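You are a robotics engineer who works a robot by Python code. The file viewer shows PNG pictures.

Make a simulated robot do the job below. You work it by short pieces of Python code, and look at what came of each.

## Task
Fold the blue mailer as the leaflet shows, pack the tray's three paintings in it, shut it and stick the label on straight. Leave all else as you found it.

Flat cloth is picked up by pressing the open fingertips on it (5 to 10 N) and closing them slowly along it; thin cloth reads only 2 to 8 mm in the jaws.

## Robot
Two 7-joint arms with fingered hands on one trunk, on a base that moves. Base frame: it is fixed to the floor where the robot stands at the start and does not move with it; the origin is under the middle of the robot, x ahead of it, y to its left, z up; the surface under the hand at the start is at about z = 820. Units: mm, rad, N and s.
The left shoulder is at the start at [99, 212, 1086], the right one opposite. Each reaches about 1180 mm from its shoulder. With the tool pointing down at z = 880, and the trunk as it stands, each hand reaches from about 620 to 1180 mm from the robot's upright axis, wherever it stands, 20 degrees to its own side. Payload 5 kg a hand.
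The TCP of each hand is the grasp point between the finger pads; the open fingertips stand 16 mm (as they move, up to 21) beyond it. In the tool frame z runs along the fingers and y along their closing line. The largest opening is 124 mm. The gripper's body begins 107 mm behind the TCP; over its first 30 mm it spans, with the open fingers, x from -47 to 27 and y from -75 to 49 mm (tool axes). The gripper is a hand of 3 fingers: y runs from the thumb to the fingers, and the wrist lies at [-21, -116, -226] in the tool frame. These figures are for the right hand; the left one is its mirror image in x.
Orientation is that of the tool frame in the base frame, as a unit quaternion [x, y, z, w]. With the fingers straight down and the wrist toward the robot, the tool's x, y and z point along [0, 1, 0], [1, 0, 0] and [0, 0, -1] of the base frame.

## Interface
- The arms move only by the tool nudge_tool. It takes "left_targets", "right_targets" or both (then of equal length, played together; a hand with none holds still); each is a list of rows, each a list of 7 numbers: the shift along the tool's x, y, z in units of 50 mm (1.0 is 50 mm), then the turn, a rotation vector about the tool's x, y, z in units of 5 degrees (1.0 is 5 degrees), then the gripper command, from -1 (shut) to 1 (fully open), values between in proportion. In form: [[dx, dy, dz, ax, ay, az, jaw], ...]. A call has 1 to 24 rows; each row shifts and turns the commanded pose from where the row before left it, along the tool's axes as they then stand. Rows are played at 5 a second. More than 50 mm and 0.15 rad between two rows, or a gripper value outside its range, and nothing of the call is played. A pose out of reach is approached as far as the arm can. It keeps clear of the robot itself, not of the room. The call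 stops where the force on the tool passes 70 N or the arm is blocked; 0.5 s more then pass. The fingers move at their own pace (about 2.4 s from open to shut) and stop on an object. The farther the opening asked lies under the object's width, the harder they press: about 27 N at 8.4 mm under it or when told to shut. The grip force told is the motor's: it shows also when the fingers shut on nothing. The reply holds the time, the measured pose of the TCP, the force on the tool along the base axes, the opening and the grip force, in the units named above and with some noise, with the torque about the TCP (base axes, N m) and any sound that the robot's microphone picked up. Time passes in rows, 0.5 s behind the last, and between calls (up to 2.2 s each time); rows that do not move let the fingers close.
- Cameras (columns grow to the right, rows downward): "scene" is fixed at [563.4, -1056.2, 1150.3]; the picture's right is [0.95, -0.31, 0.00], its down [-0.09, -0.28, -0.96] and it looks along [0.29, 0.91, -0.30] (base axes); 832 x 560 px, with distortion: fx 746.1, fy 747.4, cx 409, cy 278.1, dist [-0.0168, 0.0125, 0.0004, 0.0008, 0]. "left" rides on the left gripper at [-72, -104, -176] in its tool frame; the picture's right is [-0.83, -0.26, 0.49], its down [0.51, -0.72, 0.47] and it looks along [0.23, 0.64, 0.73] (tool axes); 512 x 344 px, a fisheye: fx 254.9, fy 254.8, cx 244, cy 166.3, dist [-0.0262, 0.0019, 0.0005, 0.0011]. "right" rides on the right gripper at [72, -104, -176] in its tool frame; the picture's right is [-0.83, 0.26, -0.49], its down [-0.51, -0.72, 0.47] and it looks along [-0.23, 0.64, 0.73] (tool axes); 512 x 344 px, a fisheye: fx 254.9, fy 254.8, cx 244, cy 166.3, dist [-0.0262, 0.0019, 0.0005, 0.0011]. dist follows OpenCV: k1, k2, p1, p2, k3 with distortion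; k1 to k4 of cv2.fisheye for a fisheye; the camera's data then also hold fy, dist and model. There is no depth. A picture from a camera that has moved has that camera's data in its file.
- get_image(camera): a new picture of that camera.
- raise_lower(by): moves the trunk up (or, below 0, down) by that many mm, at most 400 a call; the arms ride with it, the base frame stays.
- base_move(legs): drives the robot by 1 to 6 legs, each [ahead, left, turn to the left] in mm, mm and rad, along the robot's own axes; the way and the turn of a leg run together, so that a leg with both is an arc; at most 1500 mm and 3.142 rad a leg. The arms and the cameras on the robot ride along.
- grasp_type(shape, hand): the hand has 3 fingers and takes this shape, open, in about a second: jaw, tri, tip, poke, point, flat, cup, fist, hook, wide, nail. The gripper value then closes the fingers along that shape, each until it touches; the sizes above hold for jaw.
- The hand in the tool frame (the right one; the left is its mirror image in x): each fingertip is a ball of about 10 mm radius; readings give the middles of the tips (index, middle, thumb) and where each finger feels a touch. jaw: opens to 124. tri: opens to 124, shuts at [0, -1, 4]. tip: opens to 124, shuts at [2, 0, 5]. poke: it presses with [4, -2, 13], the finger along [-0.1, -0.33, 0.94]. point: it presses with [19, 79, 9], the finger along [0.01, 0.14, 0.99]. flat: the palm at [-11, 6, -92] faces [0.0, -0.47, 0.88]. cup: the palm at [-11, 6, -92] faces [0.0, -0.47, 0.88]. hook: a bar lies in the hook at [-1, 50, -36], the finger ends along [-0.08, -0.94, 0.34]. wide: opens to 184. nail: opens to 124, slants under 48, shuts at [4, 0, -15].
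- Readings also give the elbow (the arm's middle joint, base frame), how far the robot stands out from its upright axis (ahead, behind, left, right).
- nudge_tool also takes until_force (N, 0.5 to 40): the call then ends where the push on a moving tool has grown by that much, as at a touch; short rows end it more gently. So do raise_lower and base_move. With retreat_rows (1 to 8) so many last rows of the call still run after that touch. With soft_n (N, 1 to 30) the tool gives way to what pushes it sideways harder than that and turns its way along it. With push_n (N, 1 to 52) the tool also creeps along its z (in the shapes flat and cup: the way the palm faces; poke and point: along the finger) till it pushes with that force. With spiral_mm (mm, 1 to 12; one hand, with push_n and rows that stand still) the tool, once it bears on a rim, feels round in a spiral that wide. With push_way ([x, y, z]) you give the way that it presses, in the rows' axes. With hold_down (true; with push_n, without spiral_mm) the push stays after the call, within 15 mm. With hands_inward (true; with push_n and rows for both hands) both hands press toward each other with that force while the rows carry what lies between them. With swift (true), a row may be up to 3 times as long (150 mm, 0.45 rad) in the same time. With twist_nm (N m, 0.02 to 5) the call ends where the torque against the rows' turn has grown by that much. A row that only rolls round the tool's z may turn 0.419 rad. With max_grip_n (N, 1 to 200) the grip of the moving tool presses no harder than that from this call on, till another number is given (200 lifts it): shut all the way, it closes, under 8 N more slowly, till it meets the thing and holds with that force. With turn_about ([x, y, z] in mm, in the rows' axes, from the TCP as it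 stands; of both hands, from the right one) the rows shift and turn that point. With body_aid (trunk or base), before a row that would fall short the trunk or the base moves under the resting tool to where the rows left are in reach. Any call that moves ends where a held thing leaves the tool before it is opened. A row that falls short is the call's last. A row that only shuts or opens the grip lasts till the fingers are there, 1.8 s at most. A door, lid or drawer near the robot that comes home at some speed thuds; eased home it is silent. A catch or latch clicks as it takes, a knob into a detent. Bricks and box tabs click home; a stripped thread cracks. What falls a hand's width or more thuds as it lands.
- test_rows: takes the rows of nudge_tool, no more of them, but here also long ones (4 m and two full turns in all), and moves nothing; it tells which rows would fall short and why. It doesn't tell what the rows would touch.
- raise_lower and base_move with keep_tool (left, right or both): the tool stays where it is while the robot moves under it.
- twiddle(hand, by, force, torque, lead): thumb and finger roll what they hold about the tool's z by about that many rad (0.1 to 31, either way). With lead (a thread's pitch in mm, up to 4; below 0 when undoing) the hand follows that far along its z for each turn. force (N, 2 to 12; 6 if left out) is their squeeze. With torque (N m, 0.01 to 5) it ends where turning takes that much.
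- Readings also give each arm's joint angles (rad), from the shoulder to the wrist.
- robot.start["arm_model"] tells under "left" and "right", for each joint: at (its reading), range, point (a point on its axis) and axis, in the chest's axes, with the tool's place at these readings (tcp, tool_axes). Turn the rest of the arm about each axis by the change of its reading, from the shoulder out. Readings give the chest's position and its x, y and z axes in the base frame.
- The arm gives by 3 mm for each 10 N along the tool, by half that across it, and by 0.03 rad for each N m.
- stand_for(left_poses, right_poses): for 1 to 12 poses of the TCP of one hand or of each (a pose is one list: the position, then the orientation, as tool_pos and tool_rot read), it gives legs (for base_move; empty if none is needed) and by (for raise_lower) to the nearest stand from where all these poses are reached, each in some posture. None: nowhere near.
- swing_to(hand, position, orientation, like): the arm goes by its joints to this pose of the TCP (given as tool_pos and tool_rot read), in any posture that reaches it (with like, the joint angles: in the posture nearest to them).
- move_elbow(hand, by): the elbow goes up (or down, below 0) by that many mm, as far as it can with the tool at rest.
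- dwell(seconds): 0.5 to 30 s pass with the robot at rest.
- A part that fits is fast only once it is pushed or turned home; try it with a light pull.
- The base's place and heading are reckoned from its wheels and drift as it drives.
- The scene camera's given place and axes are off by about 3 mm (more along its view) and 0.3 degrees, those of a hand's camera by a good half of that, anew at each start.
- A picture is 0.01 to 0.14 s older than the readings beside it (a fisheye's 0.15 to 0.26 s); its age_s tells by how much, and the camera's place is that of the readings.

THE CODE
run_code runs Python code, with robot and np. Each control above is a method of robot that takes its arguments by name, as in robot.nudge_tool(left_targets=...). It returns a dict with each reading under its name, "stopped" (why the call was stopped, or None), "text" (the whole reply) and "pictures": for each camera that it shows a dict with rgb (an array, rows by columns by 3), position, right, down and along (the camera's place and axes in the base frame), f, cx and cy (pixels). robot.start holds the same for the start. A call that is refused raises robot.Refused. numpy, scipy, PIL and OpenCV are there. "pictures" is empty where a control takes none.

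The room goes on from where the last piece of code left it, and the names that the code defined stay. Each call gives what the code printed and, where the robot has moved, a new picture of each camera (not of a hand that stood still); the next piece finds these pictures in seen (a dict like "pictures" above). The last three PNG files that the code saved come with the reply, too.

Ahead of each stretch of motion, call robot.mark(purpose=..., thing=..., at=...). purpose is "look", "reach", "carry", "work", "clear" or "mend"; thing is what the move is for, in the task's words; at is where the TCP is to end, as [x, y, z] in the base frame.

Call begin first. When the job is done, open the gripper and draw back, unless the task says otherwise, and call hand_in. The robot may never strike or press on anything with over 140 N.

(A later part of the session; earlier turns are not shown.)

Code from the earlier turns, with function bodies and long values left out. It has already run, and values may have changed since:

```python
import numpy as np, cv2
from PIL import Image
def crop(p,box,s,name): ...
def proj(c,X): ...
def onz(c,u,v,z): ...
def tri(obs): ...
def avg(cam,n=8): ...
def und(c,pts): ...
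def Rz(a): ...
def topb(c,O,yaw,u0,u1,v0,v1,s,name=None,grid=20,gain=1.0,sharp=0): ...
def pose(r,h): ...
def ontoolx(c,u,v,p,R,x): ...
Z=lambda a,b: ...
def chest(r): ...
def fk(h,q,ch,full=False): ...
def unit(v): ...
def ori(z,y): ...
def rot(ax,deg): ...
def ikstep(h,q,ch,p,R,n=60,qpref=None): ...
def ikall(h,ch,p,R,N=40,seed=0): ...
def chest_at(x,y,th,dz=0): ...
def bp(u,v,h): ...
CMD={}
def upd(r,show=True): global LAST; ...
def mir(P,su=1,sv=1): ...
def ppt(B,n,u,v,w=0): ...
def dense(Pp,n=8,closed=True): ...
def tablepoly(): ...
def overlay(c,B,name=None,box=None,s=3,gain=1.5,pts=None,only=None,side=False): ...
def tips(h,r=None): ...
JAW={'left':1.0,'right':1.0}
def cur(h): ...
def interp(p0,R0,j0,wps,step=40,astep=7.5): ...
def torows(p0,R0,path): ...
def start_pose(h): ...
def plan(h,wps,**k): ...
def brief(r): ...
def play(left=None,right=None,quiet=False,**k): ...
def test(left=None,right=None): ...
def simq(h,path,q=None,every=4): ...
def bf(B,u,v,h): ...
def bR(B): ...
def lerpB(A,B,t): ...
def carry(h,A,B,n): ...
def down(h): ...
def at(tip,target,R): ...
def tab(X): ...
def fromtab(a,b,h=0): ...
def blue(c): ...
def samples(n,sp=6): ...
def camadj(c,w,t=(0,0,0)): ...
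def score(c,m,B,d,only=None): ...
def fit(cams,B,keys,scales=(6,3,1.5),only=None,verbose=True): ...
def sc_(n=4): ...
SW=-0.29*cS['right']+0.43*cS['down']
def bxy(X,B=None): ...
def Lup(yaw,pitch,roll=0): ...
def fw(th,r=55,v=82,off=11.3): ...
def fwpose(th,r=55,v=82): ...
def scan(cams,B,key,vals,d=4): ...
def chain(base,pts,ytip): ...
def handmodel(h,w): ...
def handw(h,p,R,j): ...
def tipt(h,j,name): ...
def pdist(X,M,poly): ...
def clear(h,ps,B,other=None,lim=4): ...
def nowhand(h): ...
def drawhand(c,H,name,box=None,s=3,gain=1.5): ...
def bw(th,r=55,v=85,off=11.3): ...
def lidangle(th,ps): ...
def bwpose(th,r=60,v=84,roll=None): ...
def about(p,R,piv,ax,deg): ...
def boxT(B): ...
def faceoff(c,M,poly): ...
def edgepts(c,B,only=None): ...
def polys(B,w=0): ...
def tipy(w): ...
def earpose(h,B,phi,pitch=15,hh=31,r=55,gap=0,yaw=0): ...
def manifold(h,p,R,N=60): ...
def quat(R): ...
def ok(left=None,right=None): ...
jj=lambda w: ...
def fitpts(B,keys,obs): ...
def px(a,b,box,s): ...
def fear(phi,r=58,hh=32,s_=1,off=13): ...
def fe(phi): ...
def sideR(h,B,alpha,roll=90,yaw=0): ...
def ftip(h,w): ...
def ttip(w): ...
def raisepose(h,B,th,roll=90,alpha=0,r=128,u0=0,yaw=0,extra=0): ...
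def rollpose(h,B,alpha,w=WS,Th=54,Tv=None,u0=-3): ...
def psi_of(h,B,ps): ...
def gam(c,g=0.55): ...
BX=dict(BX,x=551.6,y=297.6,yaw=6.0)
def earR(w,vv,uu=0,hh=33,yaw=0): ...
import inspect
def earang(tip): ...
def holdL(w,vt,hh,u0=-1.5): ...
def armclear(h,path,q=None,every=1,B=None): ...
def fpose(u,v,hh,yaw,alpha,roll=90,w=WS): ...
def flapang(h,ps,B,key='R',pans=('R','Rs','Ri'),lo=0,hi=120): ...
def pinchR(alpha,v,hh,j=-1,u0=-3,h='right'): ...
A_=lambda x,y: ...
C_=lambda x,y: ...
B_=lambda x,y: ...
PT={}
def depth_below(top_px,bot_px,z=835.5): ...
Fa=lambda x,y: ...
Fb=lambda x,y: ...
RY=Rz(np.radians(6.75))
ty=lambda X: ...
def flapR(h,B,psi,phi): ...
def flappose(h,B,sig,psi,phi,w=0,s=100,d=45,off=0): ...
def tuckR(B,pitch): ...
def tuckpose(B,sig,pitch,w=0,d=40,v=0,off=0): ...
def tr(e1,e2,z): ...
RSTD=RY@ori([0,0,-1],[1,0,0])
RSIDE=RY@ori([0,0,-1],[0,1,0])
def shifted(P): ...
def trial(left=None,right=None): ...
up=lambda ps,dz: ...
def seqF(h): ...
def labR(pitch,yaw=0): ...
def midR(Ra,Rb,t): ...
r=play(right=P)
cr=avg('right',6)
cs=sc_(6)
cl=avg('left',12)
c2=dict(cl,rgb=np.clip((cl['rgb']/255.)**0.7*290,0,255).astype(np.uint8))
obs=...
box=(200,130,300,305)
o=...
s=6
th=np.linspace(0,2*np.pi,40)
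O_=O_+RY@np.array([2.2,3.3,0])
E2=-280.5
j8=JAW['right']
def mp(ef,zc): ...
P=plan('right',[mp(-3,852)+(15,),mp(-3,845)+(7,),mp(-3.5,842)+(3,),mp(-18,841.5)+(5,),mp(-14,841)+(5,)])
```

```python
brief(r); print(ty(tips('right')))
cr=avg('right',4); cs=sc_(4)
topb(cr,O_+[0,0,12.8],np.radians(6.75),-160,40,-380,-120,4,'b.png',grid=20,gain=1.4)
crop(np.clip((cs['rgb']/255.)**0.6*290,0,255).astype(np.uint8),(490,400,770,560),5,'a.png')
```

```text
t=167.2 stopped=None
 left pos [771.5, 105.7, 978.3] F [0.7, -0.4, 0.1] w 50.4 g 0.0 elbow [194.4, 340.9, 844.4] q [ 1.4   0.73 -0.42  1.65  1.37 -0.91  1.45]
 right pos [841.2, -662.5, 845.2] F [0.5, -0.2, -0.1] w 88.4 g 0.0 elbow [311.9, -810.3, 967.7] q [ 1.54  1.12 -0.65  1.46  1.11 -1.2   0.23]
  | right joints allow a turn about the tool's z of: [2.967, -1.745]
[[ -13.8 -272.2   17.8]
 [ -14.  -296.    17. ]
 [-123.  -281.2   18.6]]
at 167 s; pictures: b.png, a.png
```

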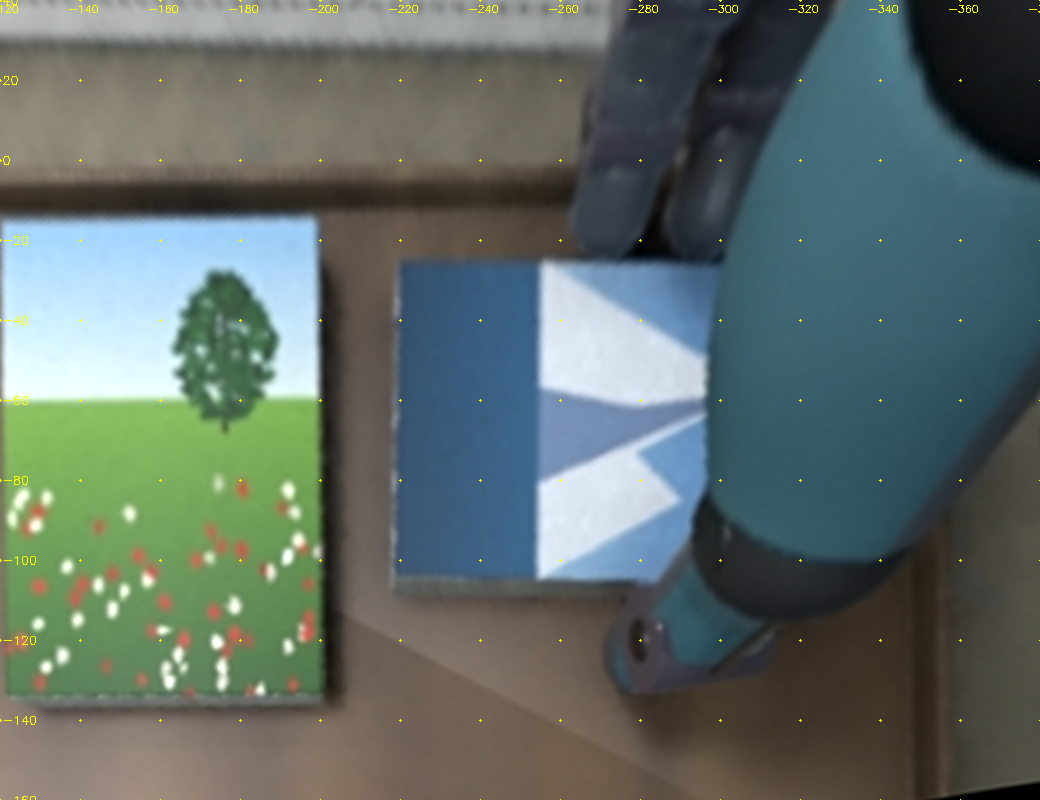

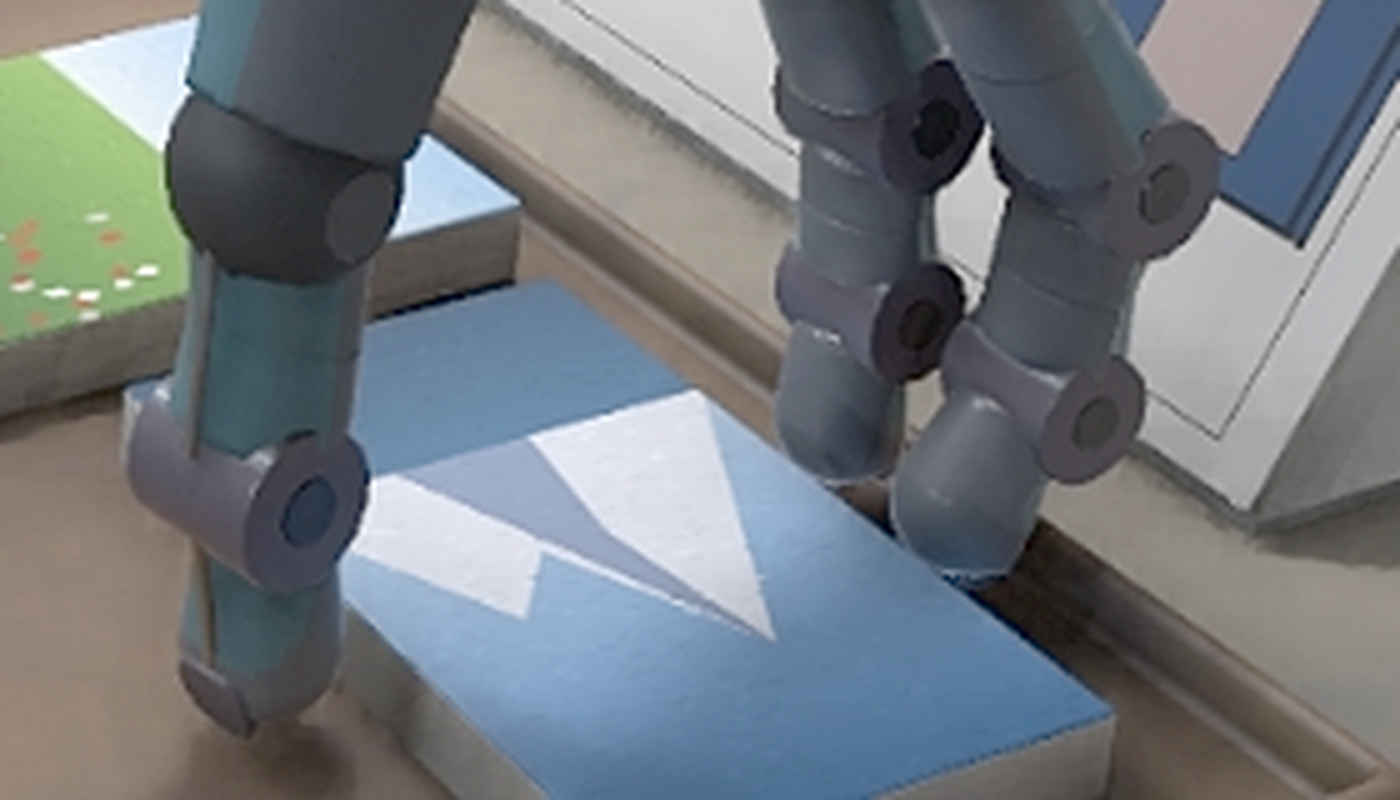

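```python
E2=-279
r=play(right=plan('right',[mp(-13,831.5)+(2,)]),until_force=2.5); print(ty(tips('right')))
p,R=cur('right'); CMD.pop('right',None)
if r['stopped'] or True:
    pc=p+[0,0,0.6]+RY@np.array([1.5,0,0])
    r=play(right=[(pc,RSTD,jj(80)),(pc,RSTD,jj(66)),(pc,RSTD,jj(66))],max_grip_n=12); print(ty(tips('right')))
cs=sc_(4)
crop(np.clip((cs['rgb']/255.)**0.6*290,0,255).astype(np.uint8),(490,400,770,560),5,'a.png')
```

```text
t=168.7 stopped=stopped in row 5 (right hand): the force on the tool changed by as much as was asked; the commanded pose now lies on the row's line, as far along as the tool got
 left pos [771.0, 105.7, 978.8] F [-0.9, 0.4, 0.1] w 50.4 g 0.1 elbow [194.4, 340.9, 844.4] q [ 1.4   0.73 -0.42  1.65  1.37 -0.91  1.45]
 right pos [841.4, -662.3, 840.8] F [-0.2, -0.1, 0.8] w 88.3 g 0.1 elbow [316.4, -809.4, 963.1] q [ 1.53  1.12 -0.65  1.46  1.11 -1.2   0.23]
  | right_touch: [-, [-10.1, 54.1, 16.0], -]
  | right joints allow a turn about the tool's z of: [2.967, -1.745]
  | stopped in row 5 (right hand): the force on the tool changed by as much as was asked; the commanded pose now lies on the row's line, as far along as the tool got
[[ -13.6 -271.9   13.6]
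 [ -13.7 -295.7   12.8]
 [-122.8 -281.1   14. ]]
t=170.2 stopped=None
 left pos [771.1, 105.6, 978.7] F [-0.6, -0.2, 0.0] w 50.4 g 0.0 elbow [194.4, 340.9, 844.4] q [ 1.4   0.73 -0.42  1.65  1.37 -0.91  1.45]
 right pos [843.3, -660.7, 841.0] F [0.6, 0.1, 1.4] w 68.9 g 10.7 elbow [314.8, -809.8, 963.4] q [ 1.53  1.11 -0.65  1.46  1.11 -1.2   0.23]
  | left_mean force: [0.2, 0.24, -0.13]
  | right_mean force: [0.54, -0.2, 0.61]
  | right_touch: [[8.9, 38.2, 6.3], [-15.9, 36.5, 4.0], [0.2, -35.4, 3.8]]
  | right joints allow a turn about the tool's z of: [2.793, -1.745]
[[ -21.5 -270.1   13.3]
 [ -20.7 -294.6   13.6]
 [-110.4 -279.8   14.6]]
at 170 s; pictures: scene, right, a.png
```

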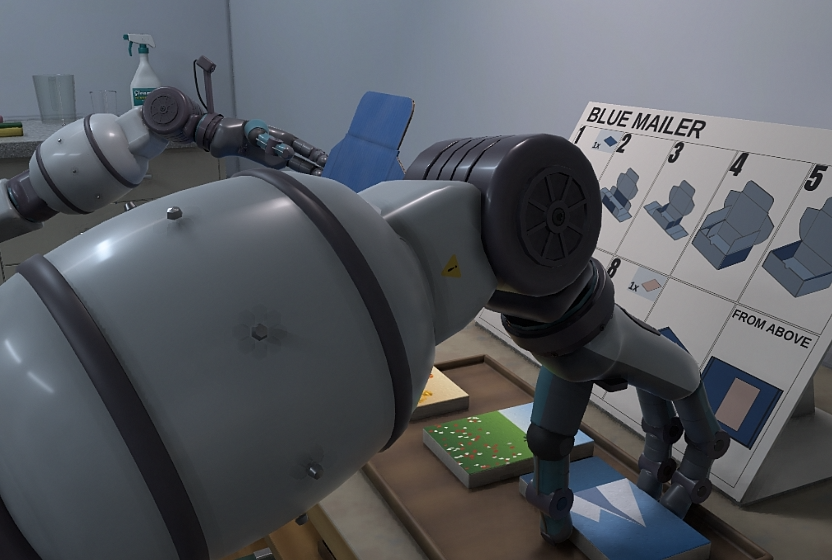

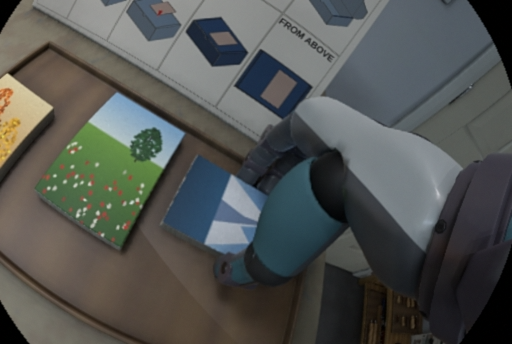

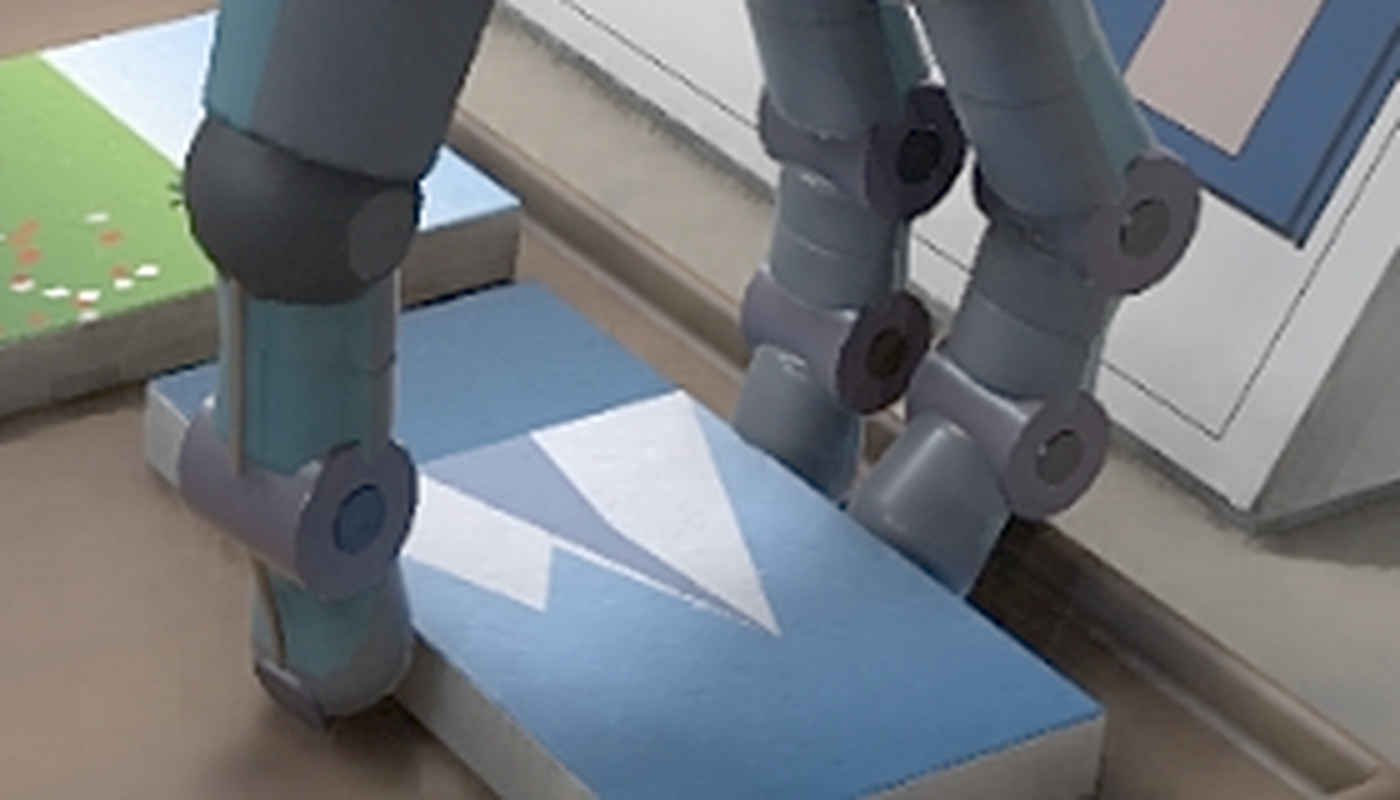

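```python
cr=avg('right',8); cs=sc_(8)
topb(cr,O_+[0,0,12.8],np.radians(6.75),-160,40,-380,-120,4,'b.png',grid=20,gain=1.4)
topb(cs,O_-RY@np.array([2.2,3.3,0])+[0,0,12.8],np.radians(6.75),-160,40,-380,-120,4,'a.png',grid=20,gain=1.6)
print(r['text'])
```

```text
time: 170.2
left_tool_pos: [771.1, 105.6, 978.7]
left_tool_rot: [0.293, 0.694, -0.476, 0.453]
left_ft_force: [-0.6, -0.2, 0.0]
left_mean force: [0.2, 0.24, -0.13]
left_wrist_torque: [-0.02, 0.0, 0.0]
left_grip_width: 50.4
left_grip_force: 0.0
left_shape: wide
left_fingertips: [[-8.3, 34.8, 5.5], [14.5, 35.0, 3.3], [0.3, -35.8, 2.7]]
left_joint angles: [1.398, 0.731, -0.422, 1.649, 1.368, -0.909, 1.449]
left_elbow: [194.4, 340.9, 844.4]
right_tool_pos: [843.3, -660.7, 841.0]
right_tool_rot: [0.663, 0.748, 0.001, -0.001]
right_ft_force: [0.6, 0.1, 1.4]
right_mean force: [0.54, -0.2, 0.61]
right_wrist_torque: [0.01, -0.03, -0.01]
right_grip_width: 68.9
right_grip_force: 10.7
right_shape: wide
right_fingertips: [[9.0, 44.2, 5.0], [-15.5, 45.0, 4.7], [-0.5, -44.7, 3.7]]
right_touch: [[8.9, 38.2, 6.3], [-15.9, 36.5, 4.0], [0.2, -35.4, 3.8]]
right_joint angles: [1.534, 1.112, -0.646, 1.457, 1.107, -1.199, 0.23]
right_elbow: [314.8, -809.8, 963.4]
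right joints allow a turn about the tool's z of: [2.793, -1.745]
trunk travel left (down, up): [-273.0, 290.0]
robot x, y, heading: [-87.3, -238.6, 0.172]
stands out: [970.0, 297.0, 614.0, 716.0]
chest position: [-6.7, -224.6, 1096.8]
chest axes: [[0.7944, 0.1393, -0.5912], [-0.1728, 0.985, 0.0], [0.5823, 0.1022, 0.8065]]
at 170 s; pictures: b.png, a.png
```

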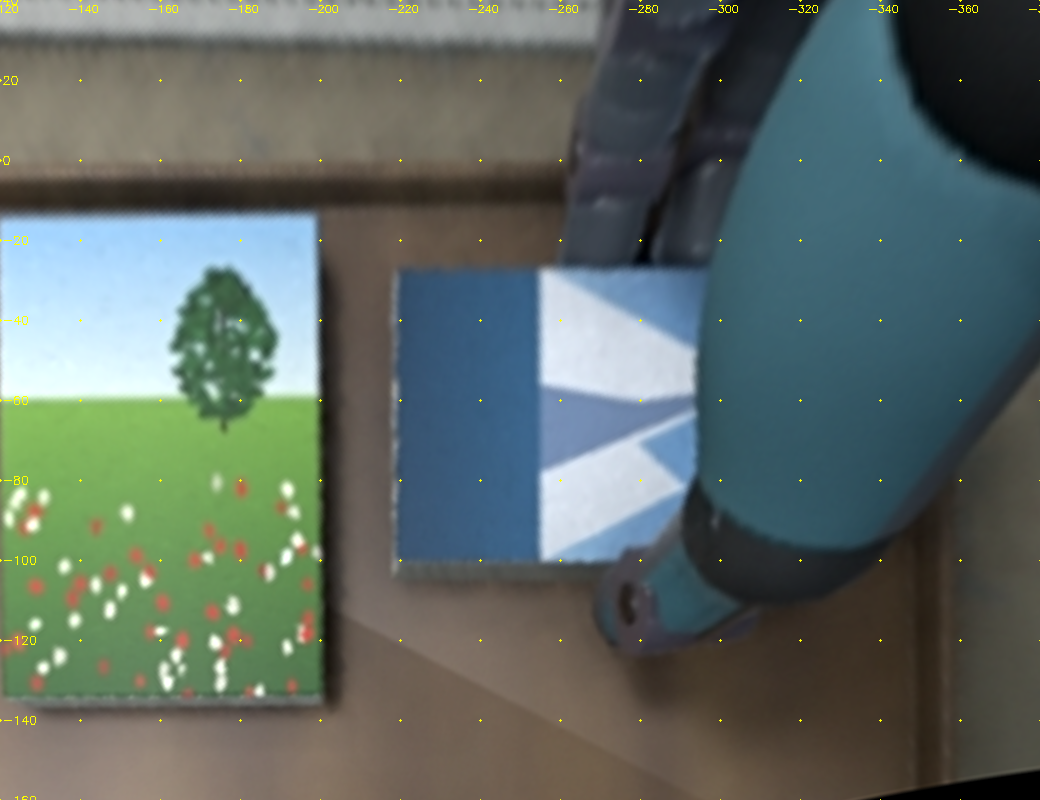

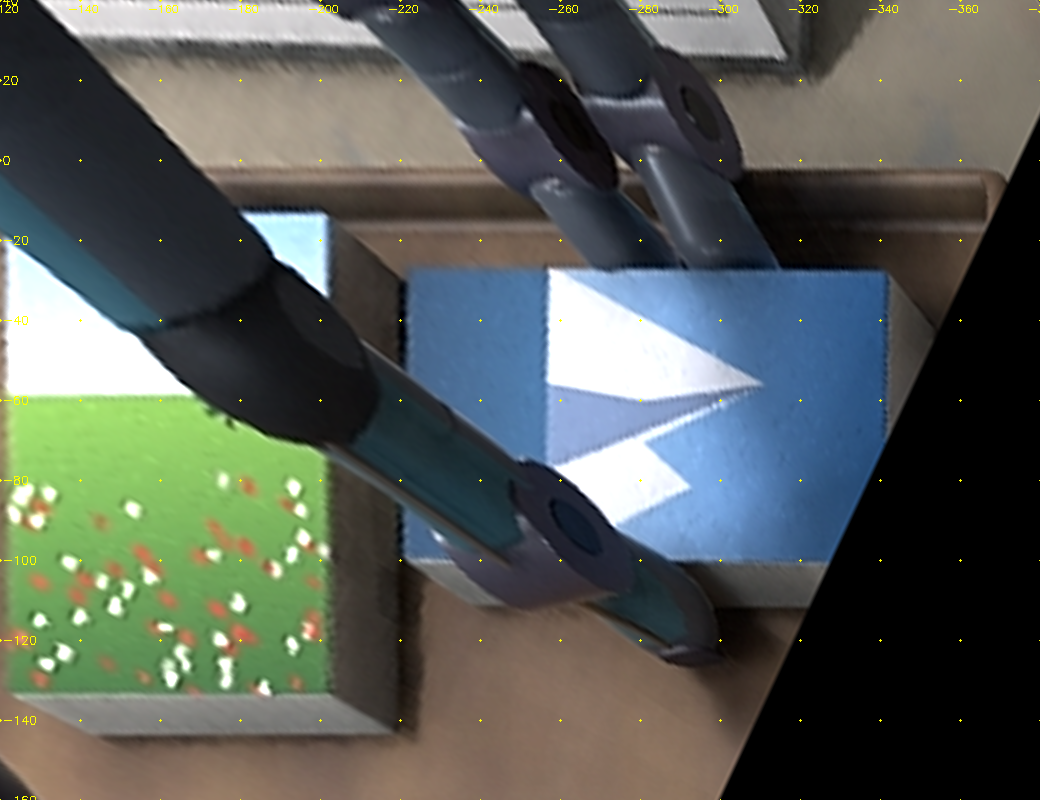

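```python
robot.mark(purpose='mend',thing='mountain painting',at=list(map(float,pc)))
r=play(right=[(pc,RSTD,jj(66))]*2,max_grip_n=4); print(ty(tips('right')))
cr=avg('right',8); cs=sc_(8)
topb(cr,O_+[0,0,12.8],np.radians(6.75),-160,40,-380,-120,4,'b.png',grid=20,gain=1.4)
topb(cs,O_-RY@np.array([2.2,3.3,0])+[0,0,12.8],np.radians(6.75),-160,40,-380,-120,4,'a.png',grid=20,gain=1.6)
```

```text
t=171.0 stopped=None
 left pos [771.1, 105.6, 978.8] F [0.1, -0.5, -1.3] w 50.4 g 0.0 elbow [194.4, 340.9, 844.4] q [ 1.4   0.73 -0.42  1.65  1.37 -0.91  1.45]
 right pos [843.3, -660.7, 841.1] F [0.0, 0.5, -0.1] w 70.4 g 4.2 elbow [314.8, -809.8, 963.4] q [ 1.53  1.11 -0.65  1.46  1.11 -1.2   0.23]
  | left_mean force: [-0.04, -0.26, -0.2]
  | right_mean force: [0.02, 0.35, 0.37]
  | right_touch: [[9.0, 38.5, 7.2], [-15.3, 37.2, 5.0], [-0.1, -37.3, 4.2]]
  | right joints allow a turn about the tool's z of: [2.793, -1.745]
[[ -22.  -271.3   13. ]
 [ -20.7 -294.5   13.7]
 [-110.4 -279.9   14.7]]
at 171 s; pictures: scene, b.png, a.png
```

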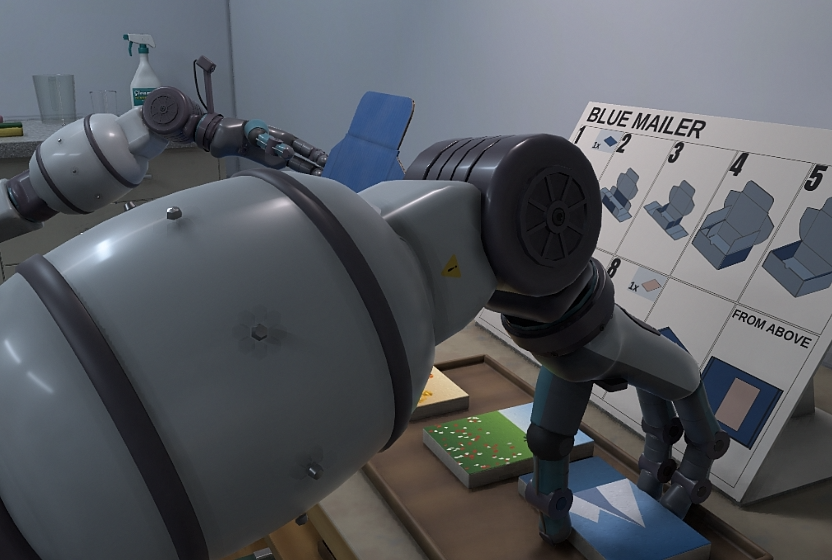

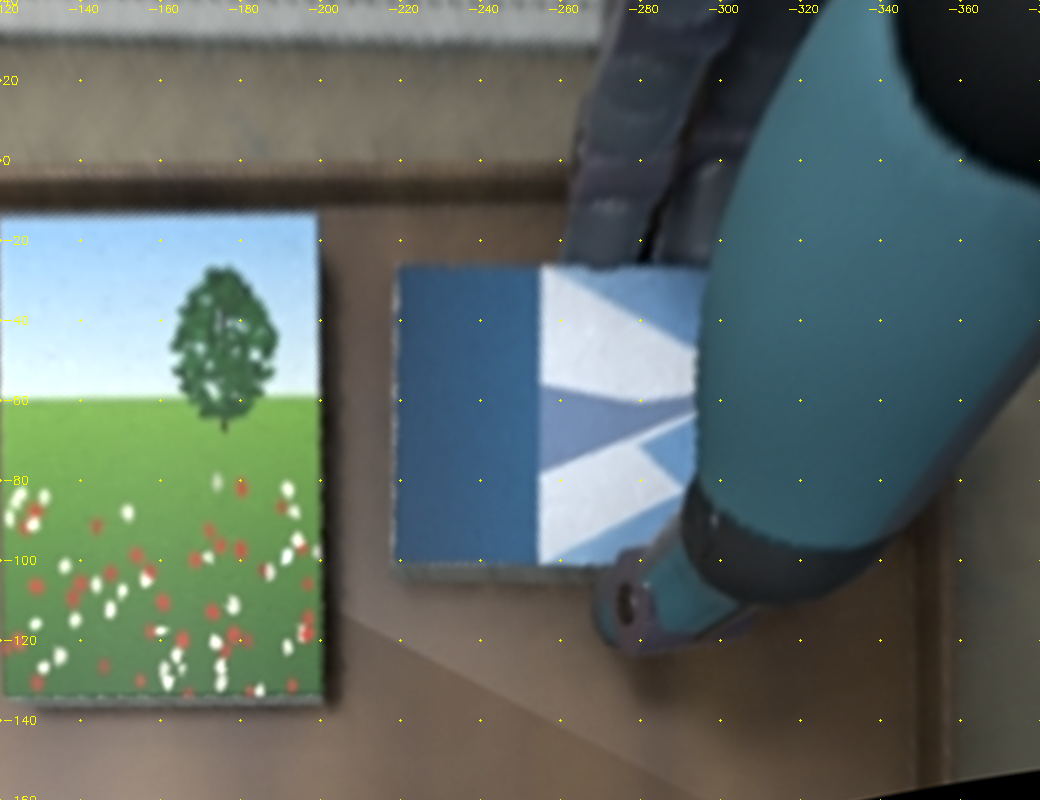

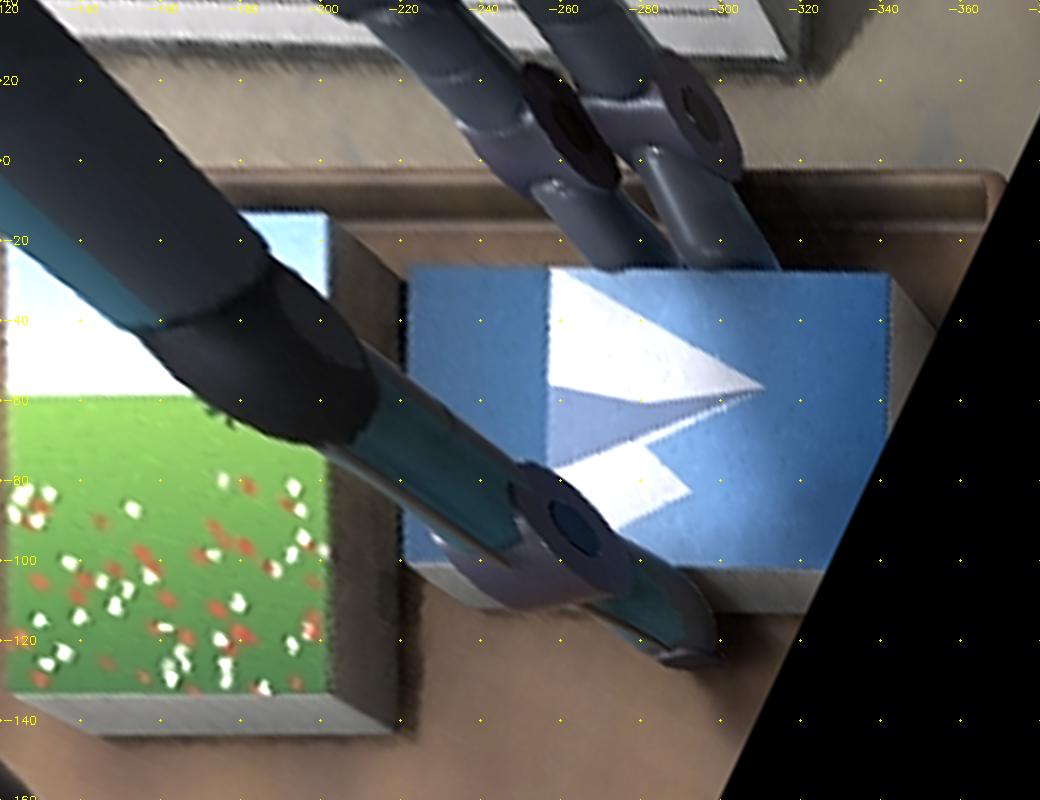

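```python
Rb=sideR('right',BX,90); j6=JAW['right']
hovb=bf(BX,3,0,0); hovb[2]=932
wp=[(pc+[0,0,6],RSTD,j6,6),(pc+[-3,0,30],RSTD,j6,12),(pc+[-35,50,75],midR(RSTD,Rb,0.08),j6,30),(np.r_[bf(BX,-12,-215,0)[:2],945],midR(RSTD,Rb,0.85),j6,38),(np.r_[bf(BX,-4,-50,0)[:2],940],Rb,j6,40),(hovb,Rb,j6,25)]
P=plan('right',wp); print(len(P),ok(right=P),[(i,c) for i,c in enumerate(clear('right',ps,BX,nowhand('left'),lim=8) for ps in P) if c and i>2])
def pcorn(ps): return np.array([[x,y,18.3] for x in (-60,60) for y in (-40,40)])@ps[1].T+ps[0]
print([bxy(pcorn(ps))[:,0].max() for ps in P][-10:])
robot.mark(purpose='carry',thing='mountain painting',at=list(map(float,np.r_[hovb[:2],840.5])))
r=play(right=P)
cr=avg('right',4); cl=avg('left',4); cs=sc_(4)
Bh=fit([cr,cl],BX,['x','y','yaw','D'])
overlay(cr,BX,'b.png',box=[0,0,512,344],s=2,side=True,pts=pcorn(cur('right'))+[0,0,12.8])
```

```text
25 True []
[np.float64(67.7), np.float64(55.6), np.float64(55.9), np.float64(56.1), np.float64(56.2), np.float64(56.2), np.float64(56.0), np.float64(58.3), np.float64(60.7), np.float64(63.0)]
t=173.9 stopped=None
 left pos [771.2, 105.7, 978.7] F [0.2, -0.2, 0.1] w 50.4 g 0.1 elbow [194.4, 340.9, 844.4] q [ 1.4   0.73 -0.42  1.65  1.37 -0.91  1.45]
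 right pos [746.7, -470.3, 929.6] F [0.4, 0.4, -1.2] w 70.9 g 4.2 elbow [347.3, -781.6, 966.3] q [ 1.63  1.03 -0.62  1.71  1.42 -1.4  -0.16]
  | right_touch: [[9.3, 37.9, 5.1], [-15.6, 37.9, 5.2], [-0.3, -37.6, 4.0]]
  | right joints allow a turn about the tool's z of: [3.142, -2.793]
t=176.9 stopped=None
 left pos [771.2, 105.6, 978.8] F [0.3, 0.3, 0.6] w 50.4 g 0.2 elbow [191.8, 338.6, 846.0] q [ 1.4   0.73 -0.42  1.65  1.37 -0.91  1.45]
 right pos [684.1, -114.5, 930.6] F [-0.1, 0.3, -0.7] w 71.0 g 4.0 elbow [490.6, -544.4, 944.6] q [ 1.83  0.47 -0.83  1.57  1.53 -1.55 -0.51]
  | right_touch: [[8.5, 38.0, 5.2], [-16.3, 38.0, 4.5], [-0.8, -39.5, 3.1]]
  | right joints allow a turn about the tool's z of: [3.491, -2.443]
{'x': 682.1, 'y': -118.9, 'yaw': 4.5, 'D': -21.3} score 175
b.png box [0, 0, 512, 344] s 2
at 177 s; pictures: scene, right, b.png
```

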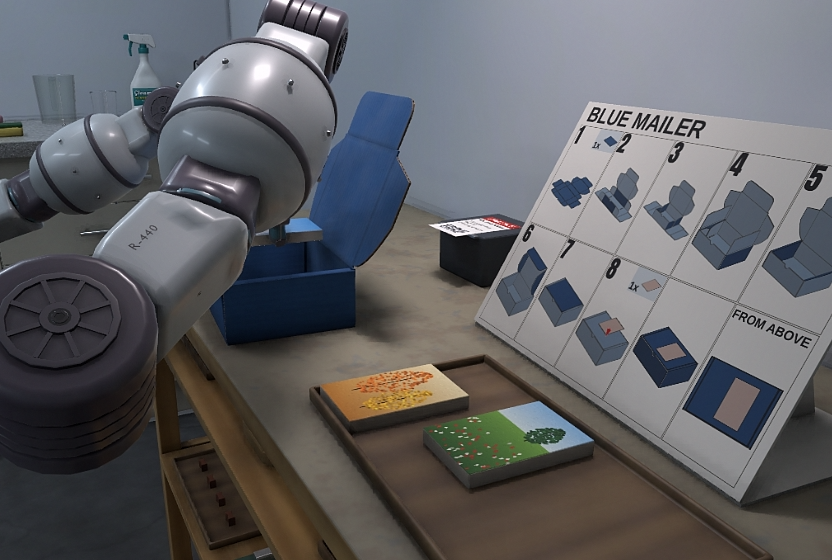

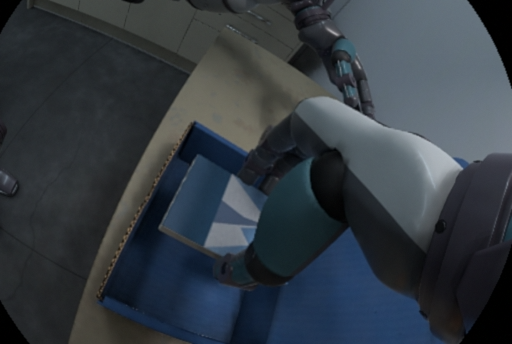

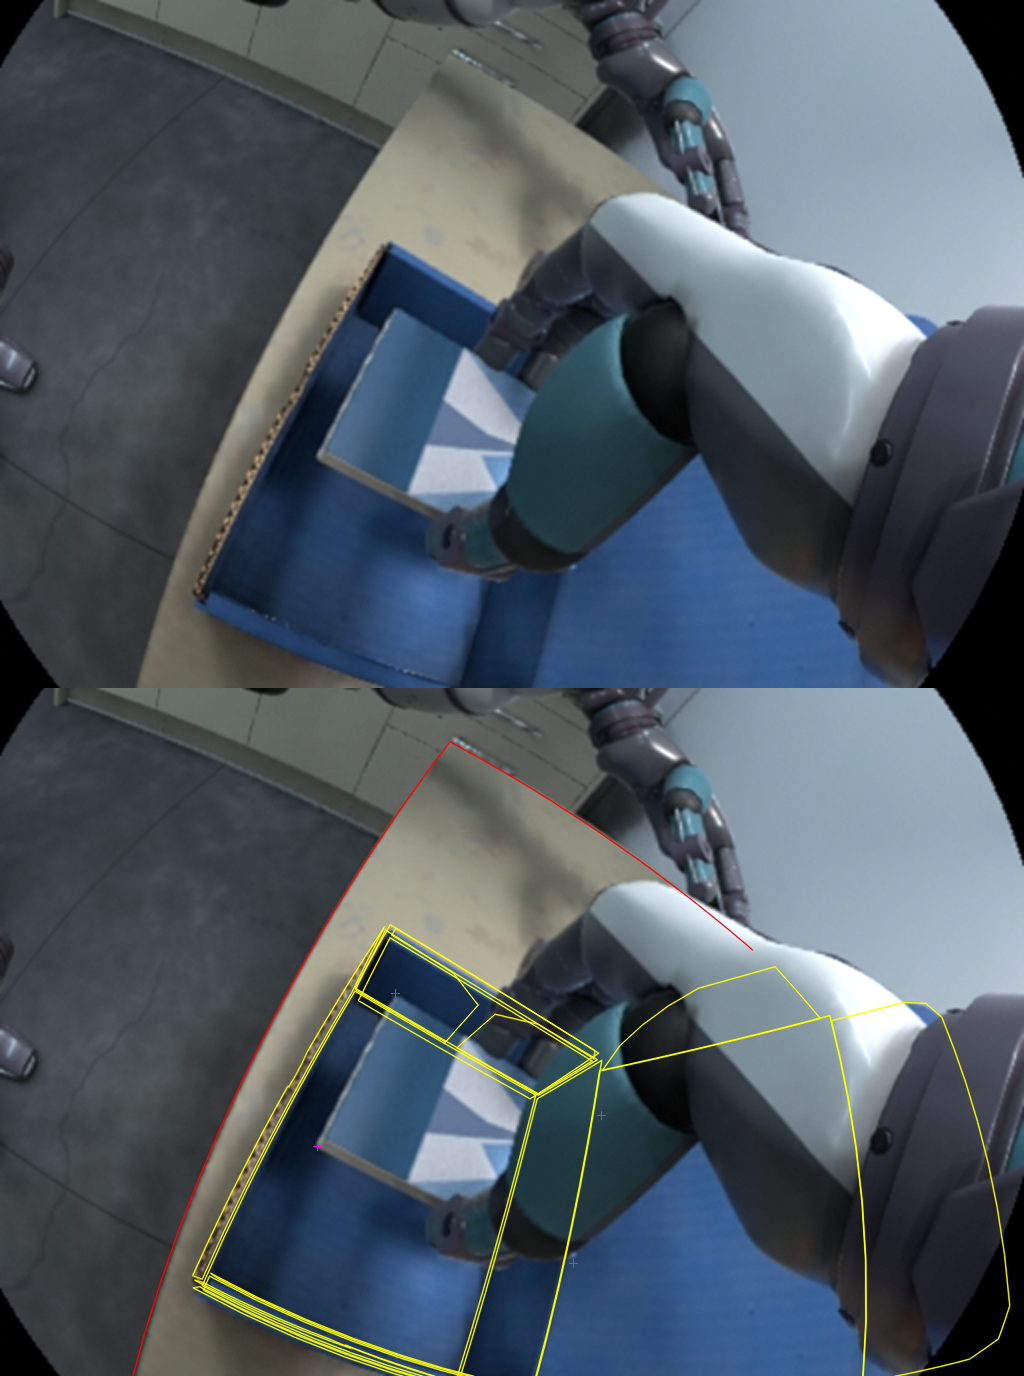

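```python
BX.update(x=681.5,y=-117,yaw=4.6,D=-21.4)
Rb=sideR('right',BX,90)
def bp(z,u=5,v=0,j=None): return (np.r_[bf(BX,u,v,0)[:2],z],Rb,JAW['right'] if j is None else j)
r=play(right=plan('right',[bp(905)+(14,),bp(858)+(24,),bp(845)+(7,)]),quiet=True); print(r['stopped'],r['right_ft_force'],cur('right')[0])
r=play(right=plan('right',[bp(840.2)+(2.5,)]),until_force=3,quiet=True); print(r['right_ft_force'],cur('right')[0])
p,R=cur('right'); 
r=play(right=[(start_pose('right')[0],Rb,jj(94))])
cr=avg('right',6)
topb(cr,bf(BX,0,0,14.1),np.radians(BX['yaw']),-100,100,-130,130,4,'b.png',grid=20,gain=1.5)
```

```text
None [-0.3, -0.2, -0.7] [ 687.6 -115.4  843.9]
[-0.2, -0.2, 1.2] [ 686.  -115.1  839.6]
t=180.7 stopped=None
 left pos [771.1, 105.6, 978.7] F [0.3, -0.1, 0.0] w 50.4 g 0.1 elbow [191.8, 338.6, 846.0] q [ 1.4   0.73 -0.42  1.65  1.37 -0.91  1.45]
 right pos [686.0, -115.2, 839.1] F [-0.1, 0.0, -0.4] w 95.4 g 0.1 elbow [469.4, -559.3, 902.6] q [ 1.72  0.49 -0.87  1.57  1.47 -1.45 -0.58]
  | left_mean force: [-0.09, 0.0, 0.08]
  | right_mean force: [-0.05, -0.01, 0.73]
  | right joints allow a turn about the tool's z of: [3.316, -2.443]
at 181 s; pictures: scene, right, b.png
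```

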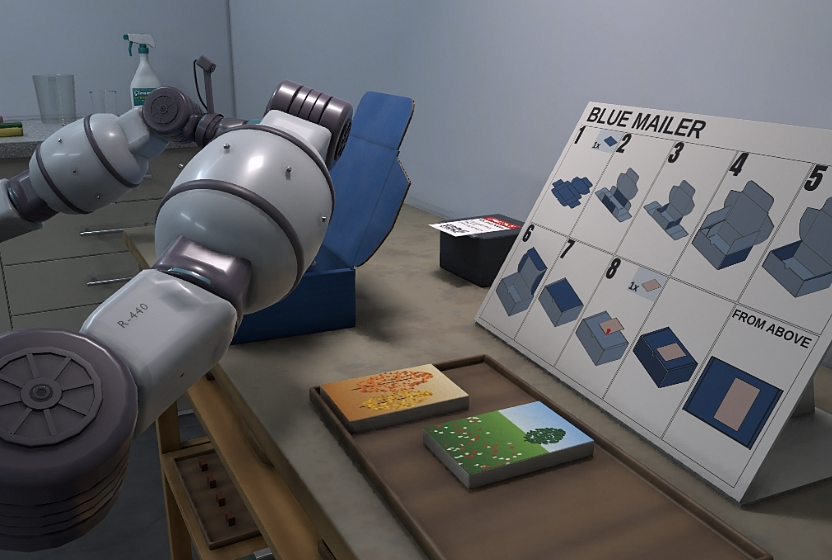

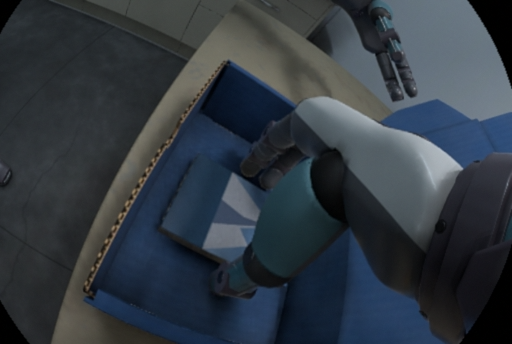

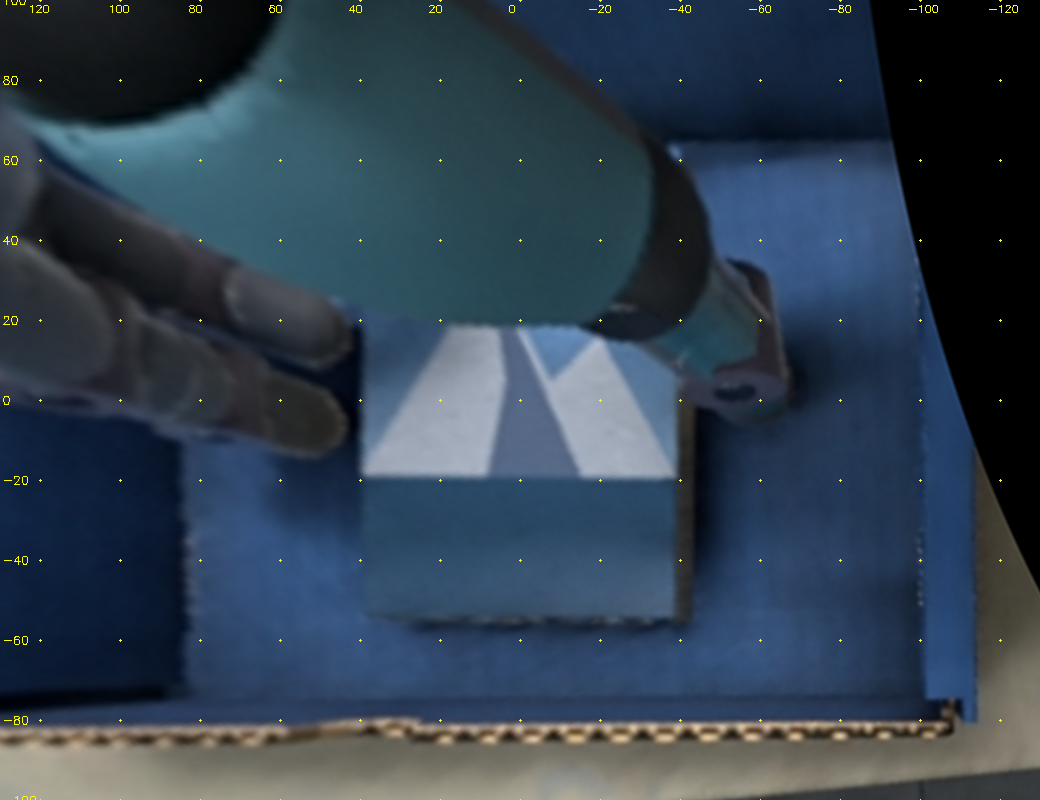

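```python
j9=jj(94); g=tr(-73.7,-160,841.2)
wp=[bp(860)+(12,),bp(922)+(32,),(np.r_[bf(BX,0,-130,0)[:2],935],Rb,j9,42),(g+[-8,30,50],RSIDE,j9,45),(g+[0,0,22],RSIDE,j9,22),(g+[0,0,6],RSIDE,j9,8),(g,RSIDE,j9,3)]
P=plan('right',wp); print(len(P),ok(right=P),[(i,c) for i,c in enumerate(clear('right',ps,BX,nowhand('left'),lim=5) for ps in P) if c and 0<i<len(P)-3])
robot.mark(purpose='reach',thing='meadow painting',at=list(map(float,g)))
r=play(right=P,quiet=True); print(r['stopped'],r['right_ft_force'],ty(tips('right')))
if not r['stopped'] and np.linalg.norm(r['right_ft_force'])<5:
    r=play(right=[(g,RSIDE,jj(66))]*2,max_grip_n=4)
cr=avg('right',4)
topb(cr,O_+[0,0,12.8],np.radians(6.75),-200,20,-260,0,4,'b.png',grid=20,gain=1.4); print(ty(tips('right')))
```

```text
21 True []
None [-0.1, 0.4, 2.1] [[ -83.4 -103.8   15.1]
 [ -58.8 -102.9   14.3]
 [ -74.5 -218.1   16.2]]
t=186.6 stopped=None
 left pos [771.0, 105.7, 978.8] F [-0.7, 0.5, -0.3] w 50.4 g 0.1 elbow [194.5, 338.7, 845.5] q [ 1.4   0.73 -0.42  1.65  1.37 -0.91  1.45]
 right pos [820.8, -543.1, 842.0] F [-0.1, 0.6, 1.6] w 76.0 g 4.5 elbow [427.2, -699.2, 967.6] q [ 1.77  0.8  -0.7   1.01  1.66 -1.76 -1.36]
  | left_mean force: [-0.24, 0.08, 0.04]
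  | right_mean force: [0.06, 0.33, 1.15]
  | right_touch: [[7.9, 36.9, 5.1], [-11.3, 43.0, 12.2], [0.0, -40.8, 4.1]]
  | right joints allow a turn about the tool's z of: [4.363, -1.396]
[[ -82.7 -113.1   14. ]
 [ -59.2 -113.7   14.5]
 [ -74.8 -210.    15.5]]
at 187 s; pictures: scene, right, b.png
```

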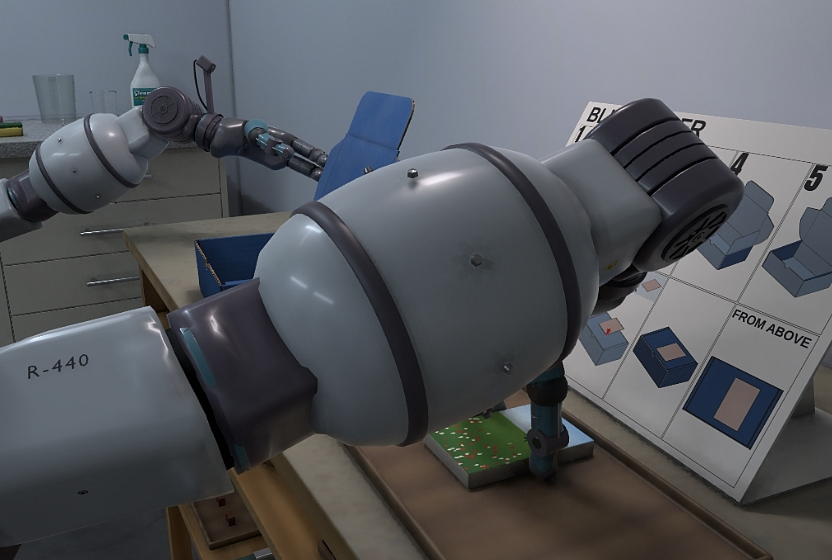

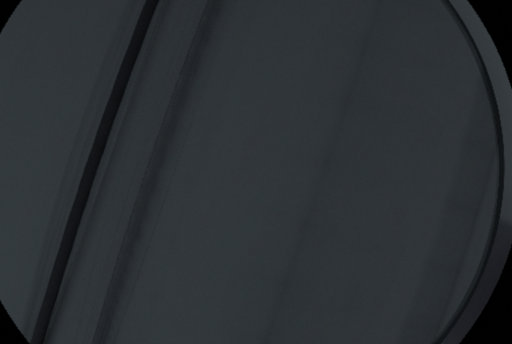

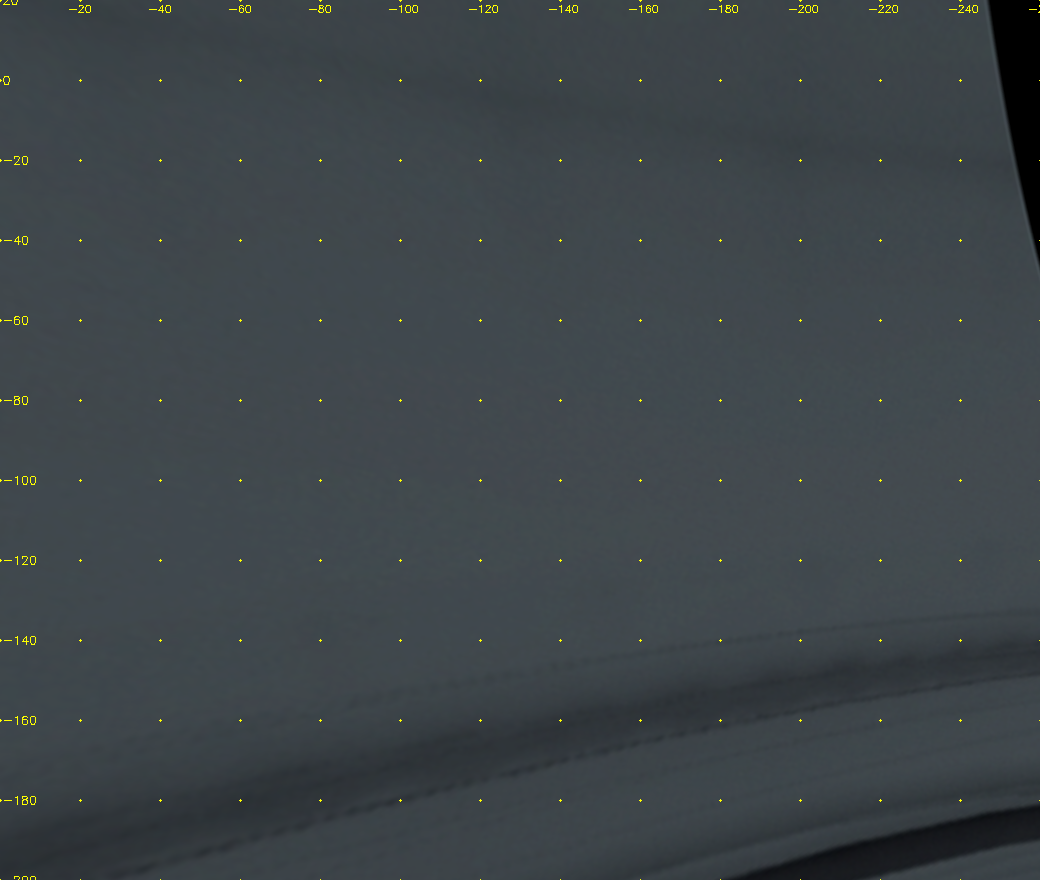

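```python
j6=JAW['right']; hovb=np.r_[bf(BX,3,0,0)[:2],930]
wp=[(g+[0,0,6],RSIDE,j6,6),(g+[-3,0,30],RSIDE,j6,12),(g+[-30,60,75],RSIDE,j6,30),(np.r_[bf(BX,-8,-200,0)[:2],942],Rb,j6,42),(np.r_[bf(BX,-2,-50,0)[:2],938],Rb,j6,42),(hovb,Rb,j6,25)]
P=plan('right',wp); print(len(P),ok(right=P),[(i,c) for i,c in enumerate(clear('right',ps,BX,nowhand('left'),lim=8) for ps in P) if c and i>2])
robot.mark(purpose='carry',thing='meadow painting',at=list(map(float,np.r_[hovb[:2],853.6])))
r=play(right=P)
cr=avg('right',4); cs=sc_(4)
overlay(cr,BX,'b.png',box=[60,80,380,344],s=2.8,side=True,pts=pcorn(cur('right'))+[0,0,11.8])
crop(cs,(180,170,400,360),4,'a.png')
```

```text
19 True []
t=191.0 stopped=None
 left pos [771.1, 104.8, 979.0] F [0.1, 0.1, -1.4] w 50.4 g 0.0 elbow [192.4, 338.1, 840.7] q [ 1.4   0.73 -0.42  1.65  1.37 -0.91  1.45]
 right pos [685.2, -115.9, 928.6] F [0.7, -0.3, -0.6] w 74.0 g 3.8 elbow [492.2, -550.8, 947.1] q [ 1.83  0.47 -0.83  1.57  1.53 -1.54 -0.52]
  | right_touch: [[8.8, 37.2, 5.1], [-15.2, 37.2, 4.8], [0.6, -39.3, 4.3]]
  | right joints allow a turn about the tool's z of: [3.491, -2.443]
b.png box [60, 80, 380, 344] s 2.8
at 191 s; pictures: scene, right, b.png, a.png
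```

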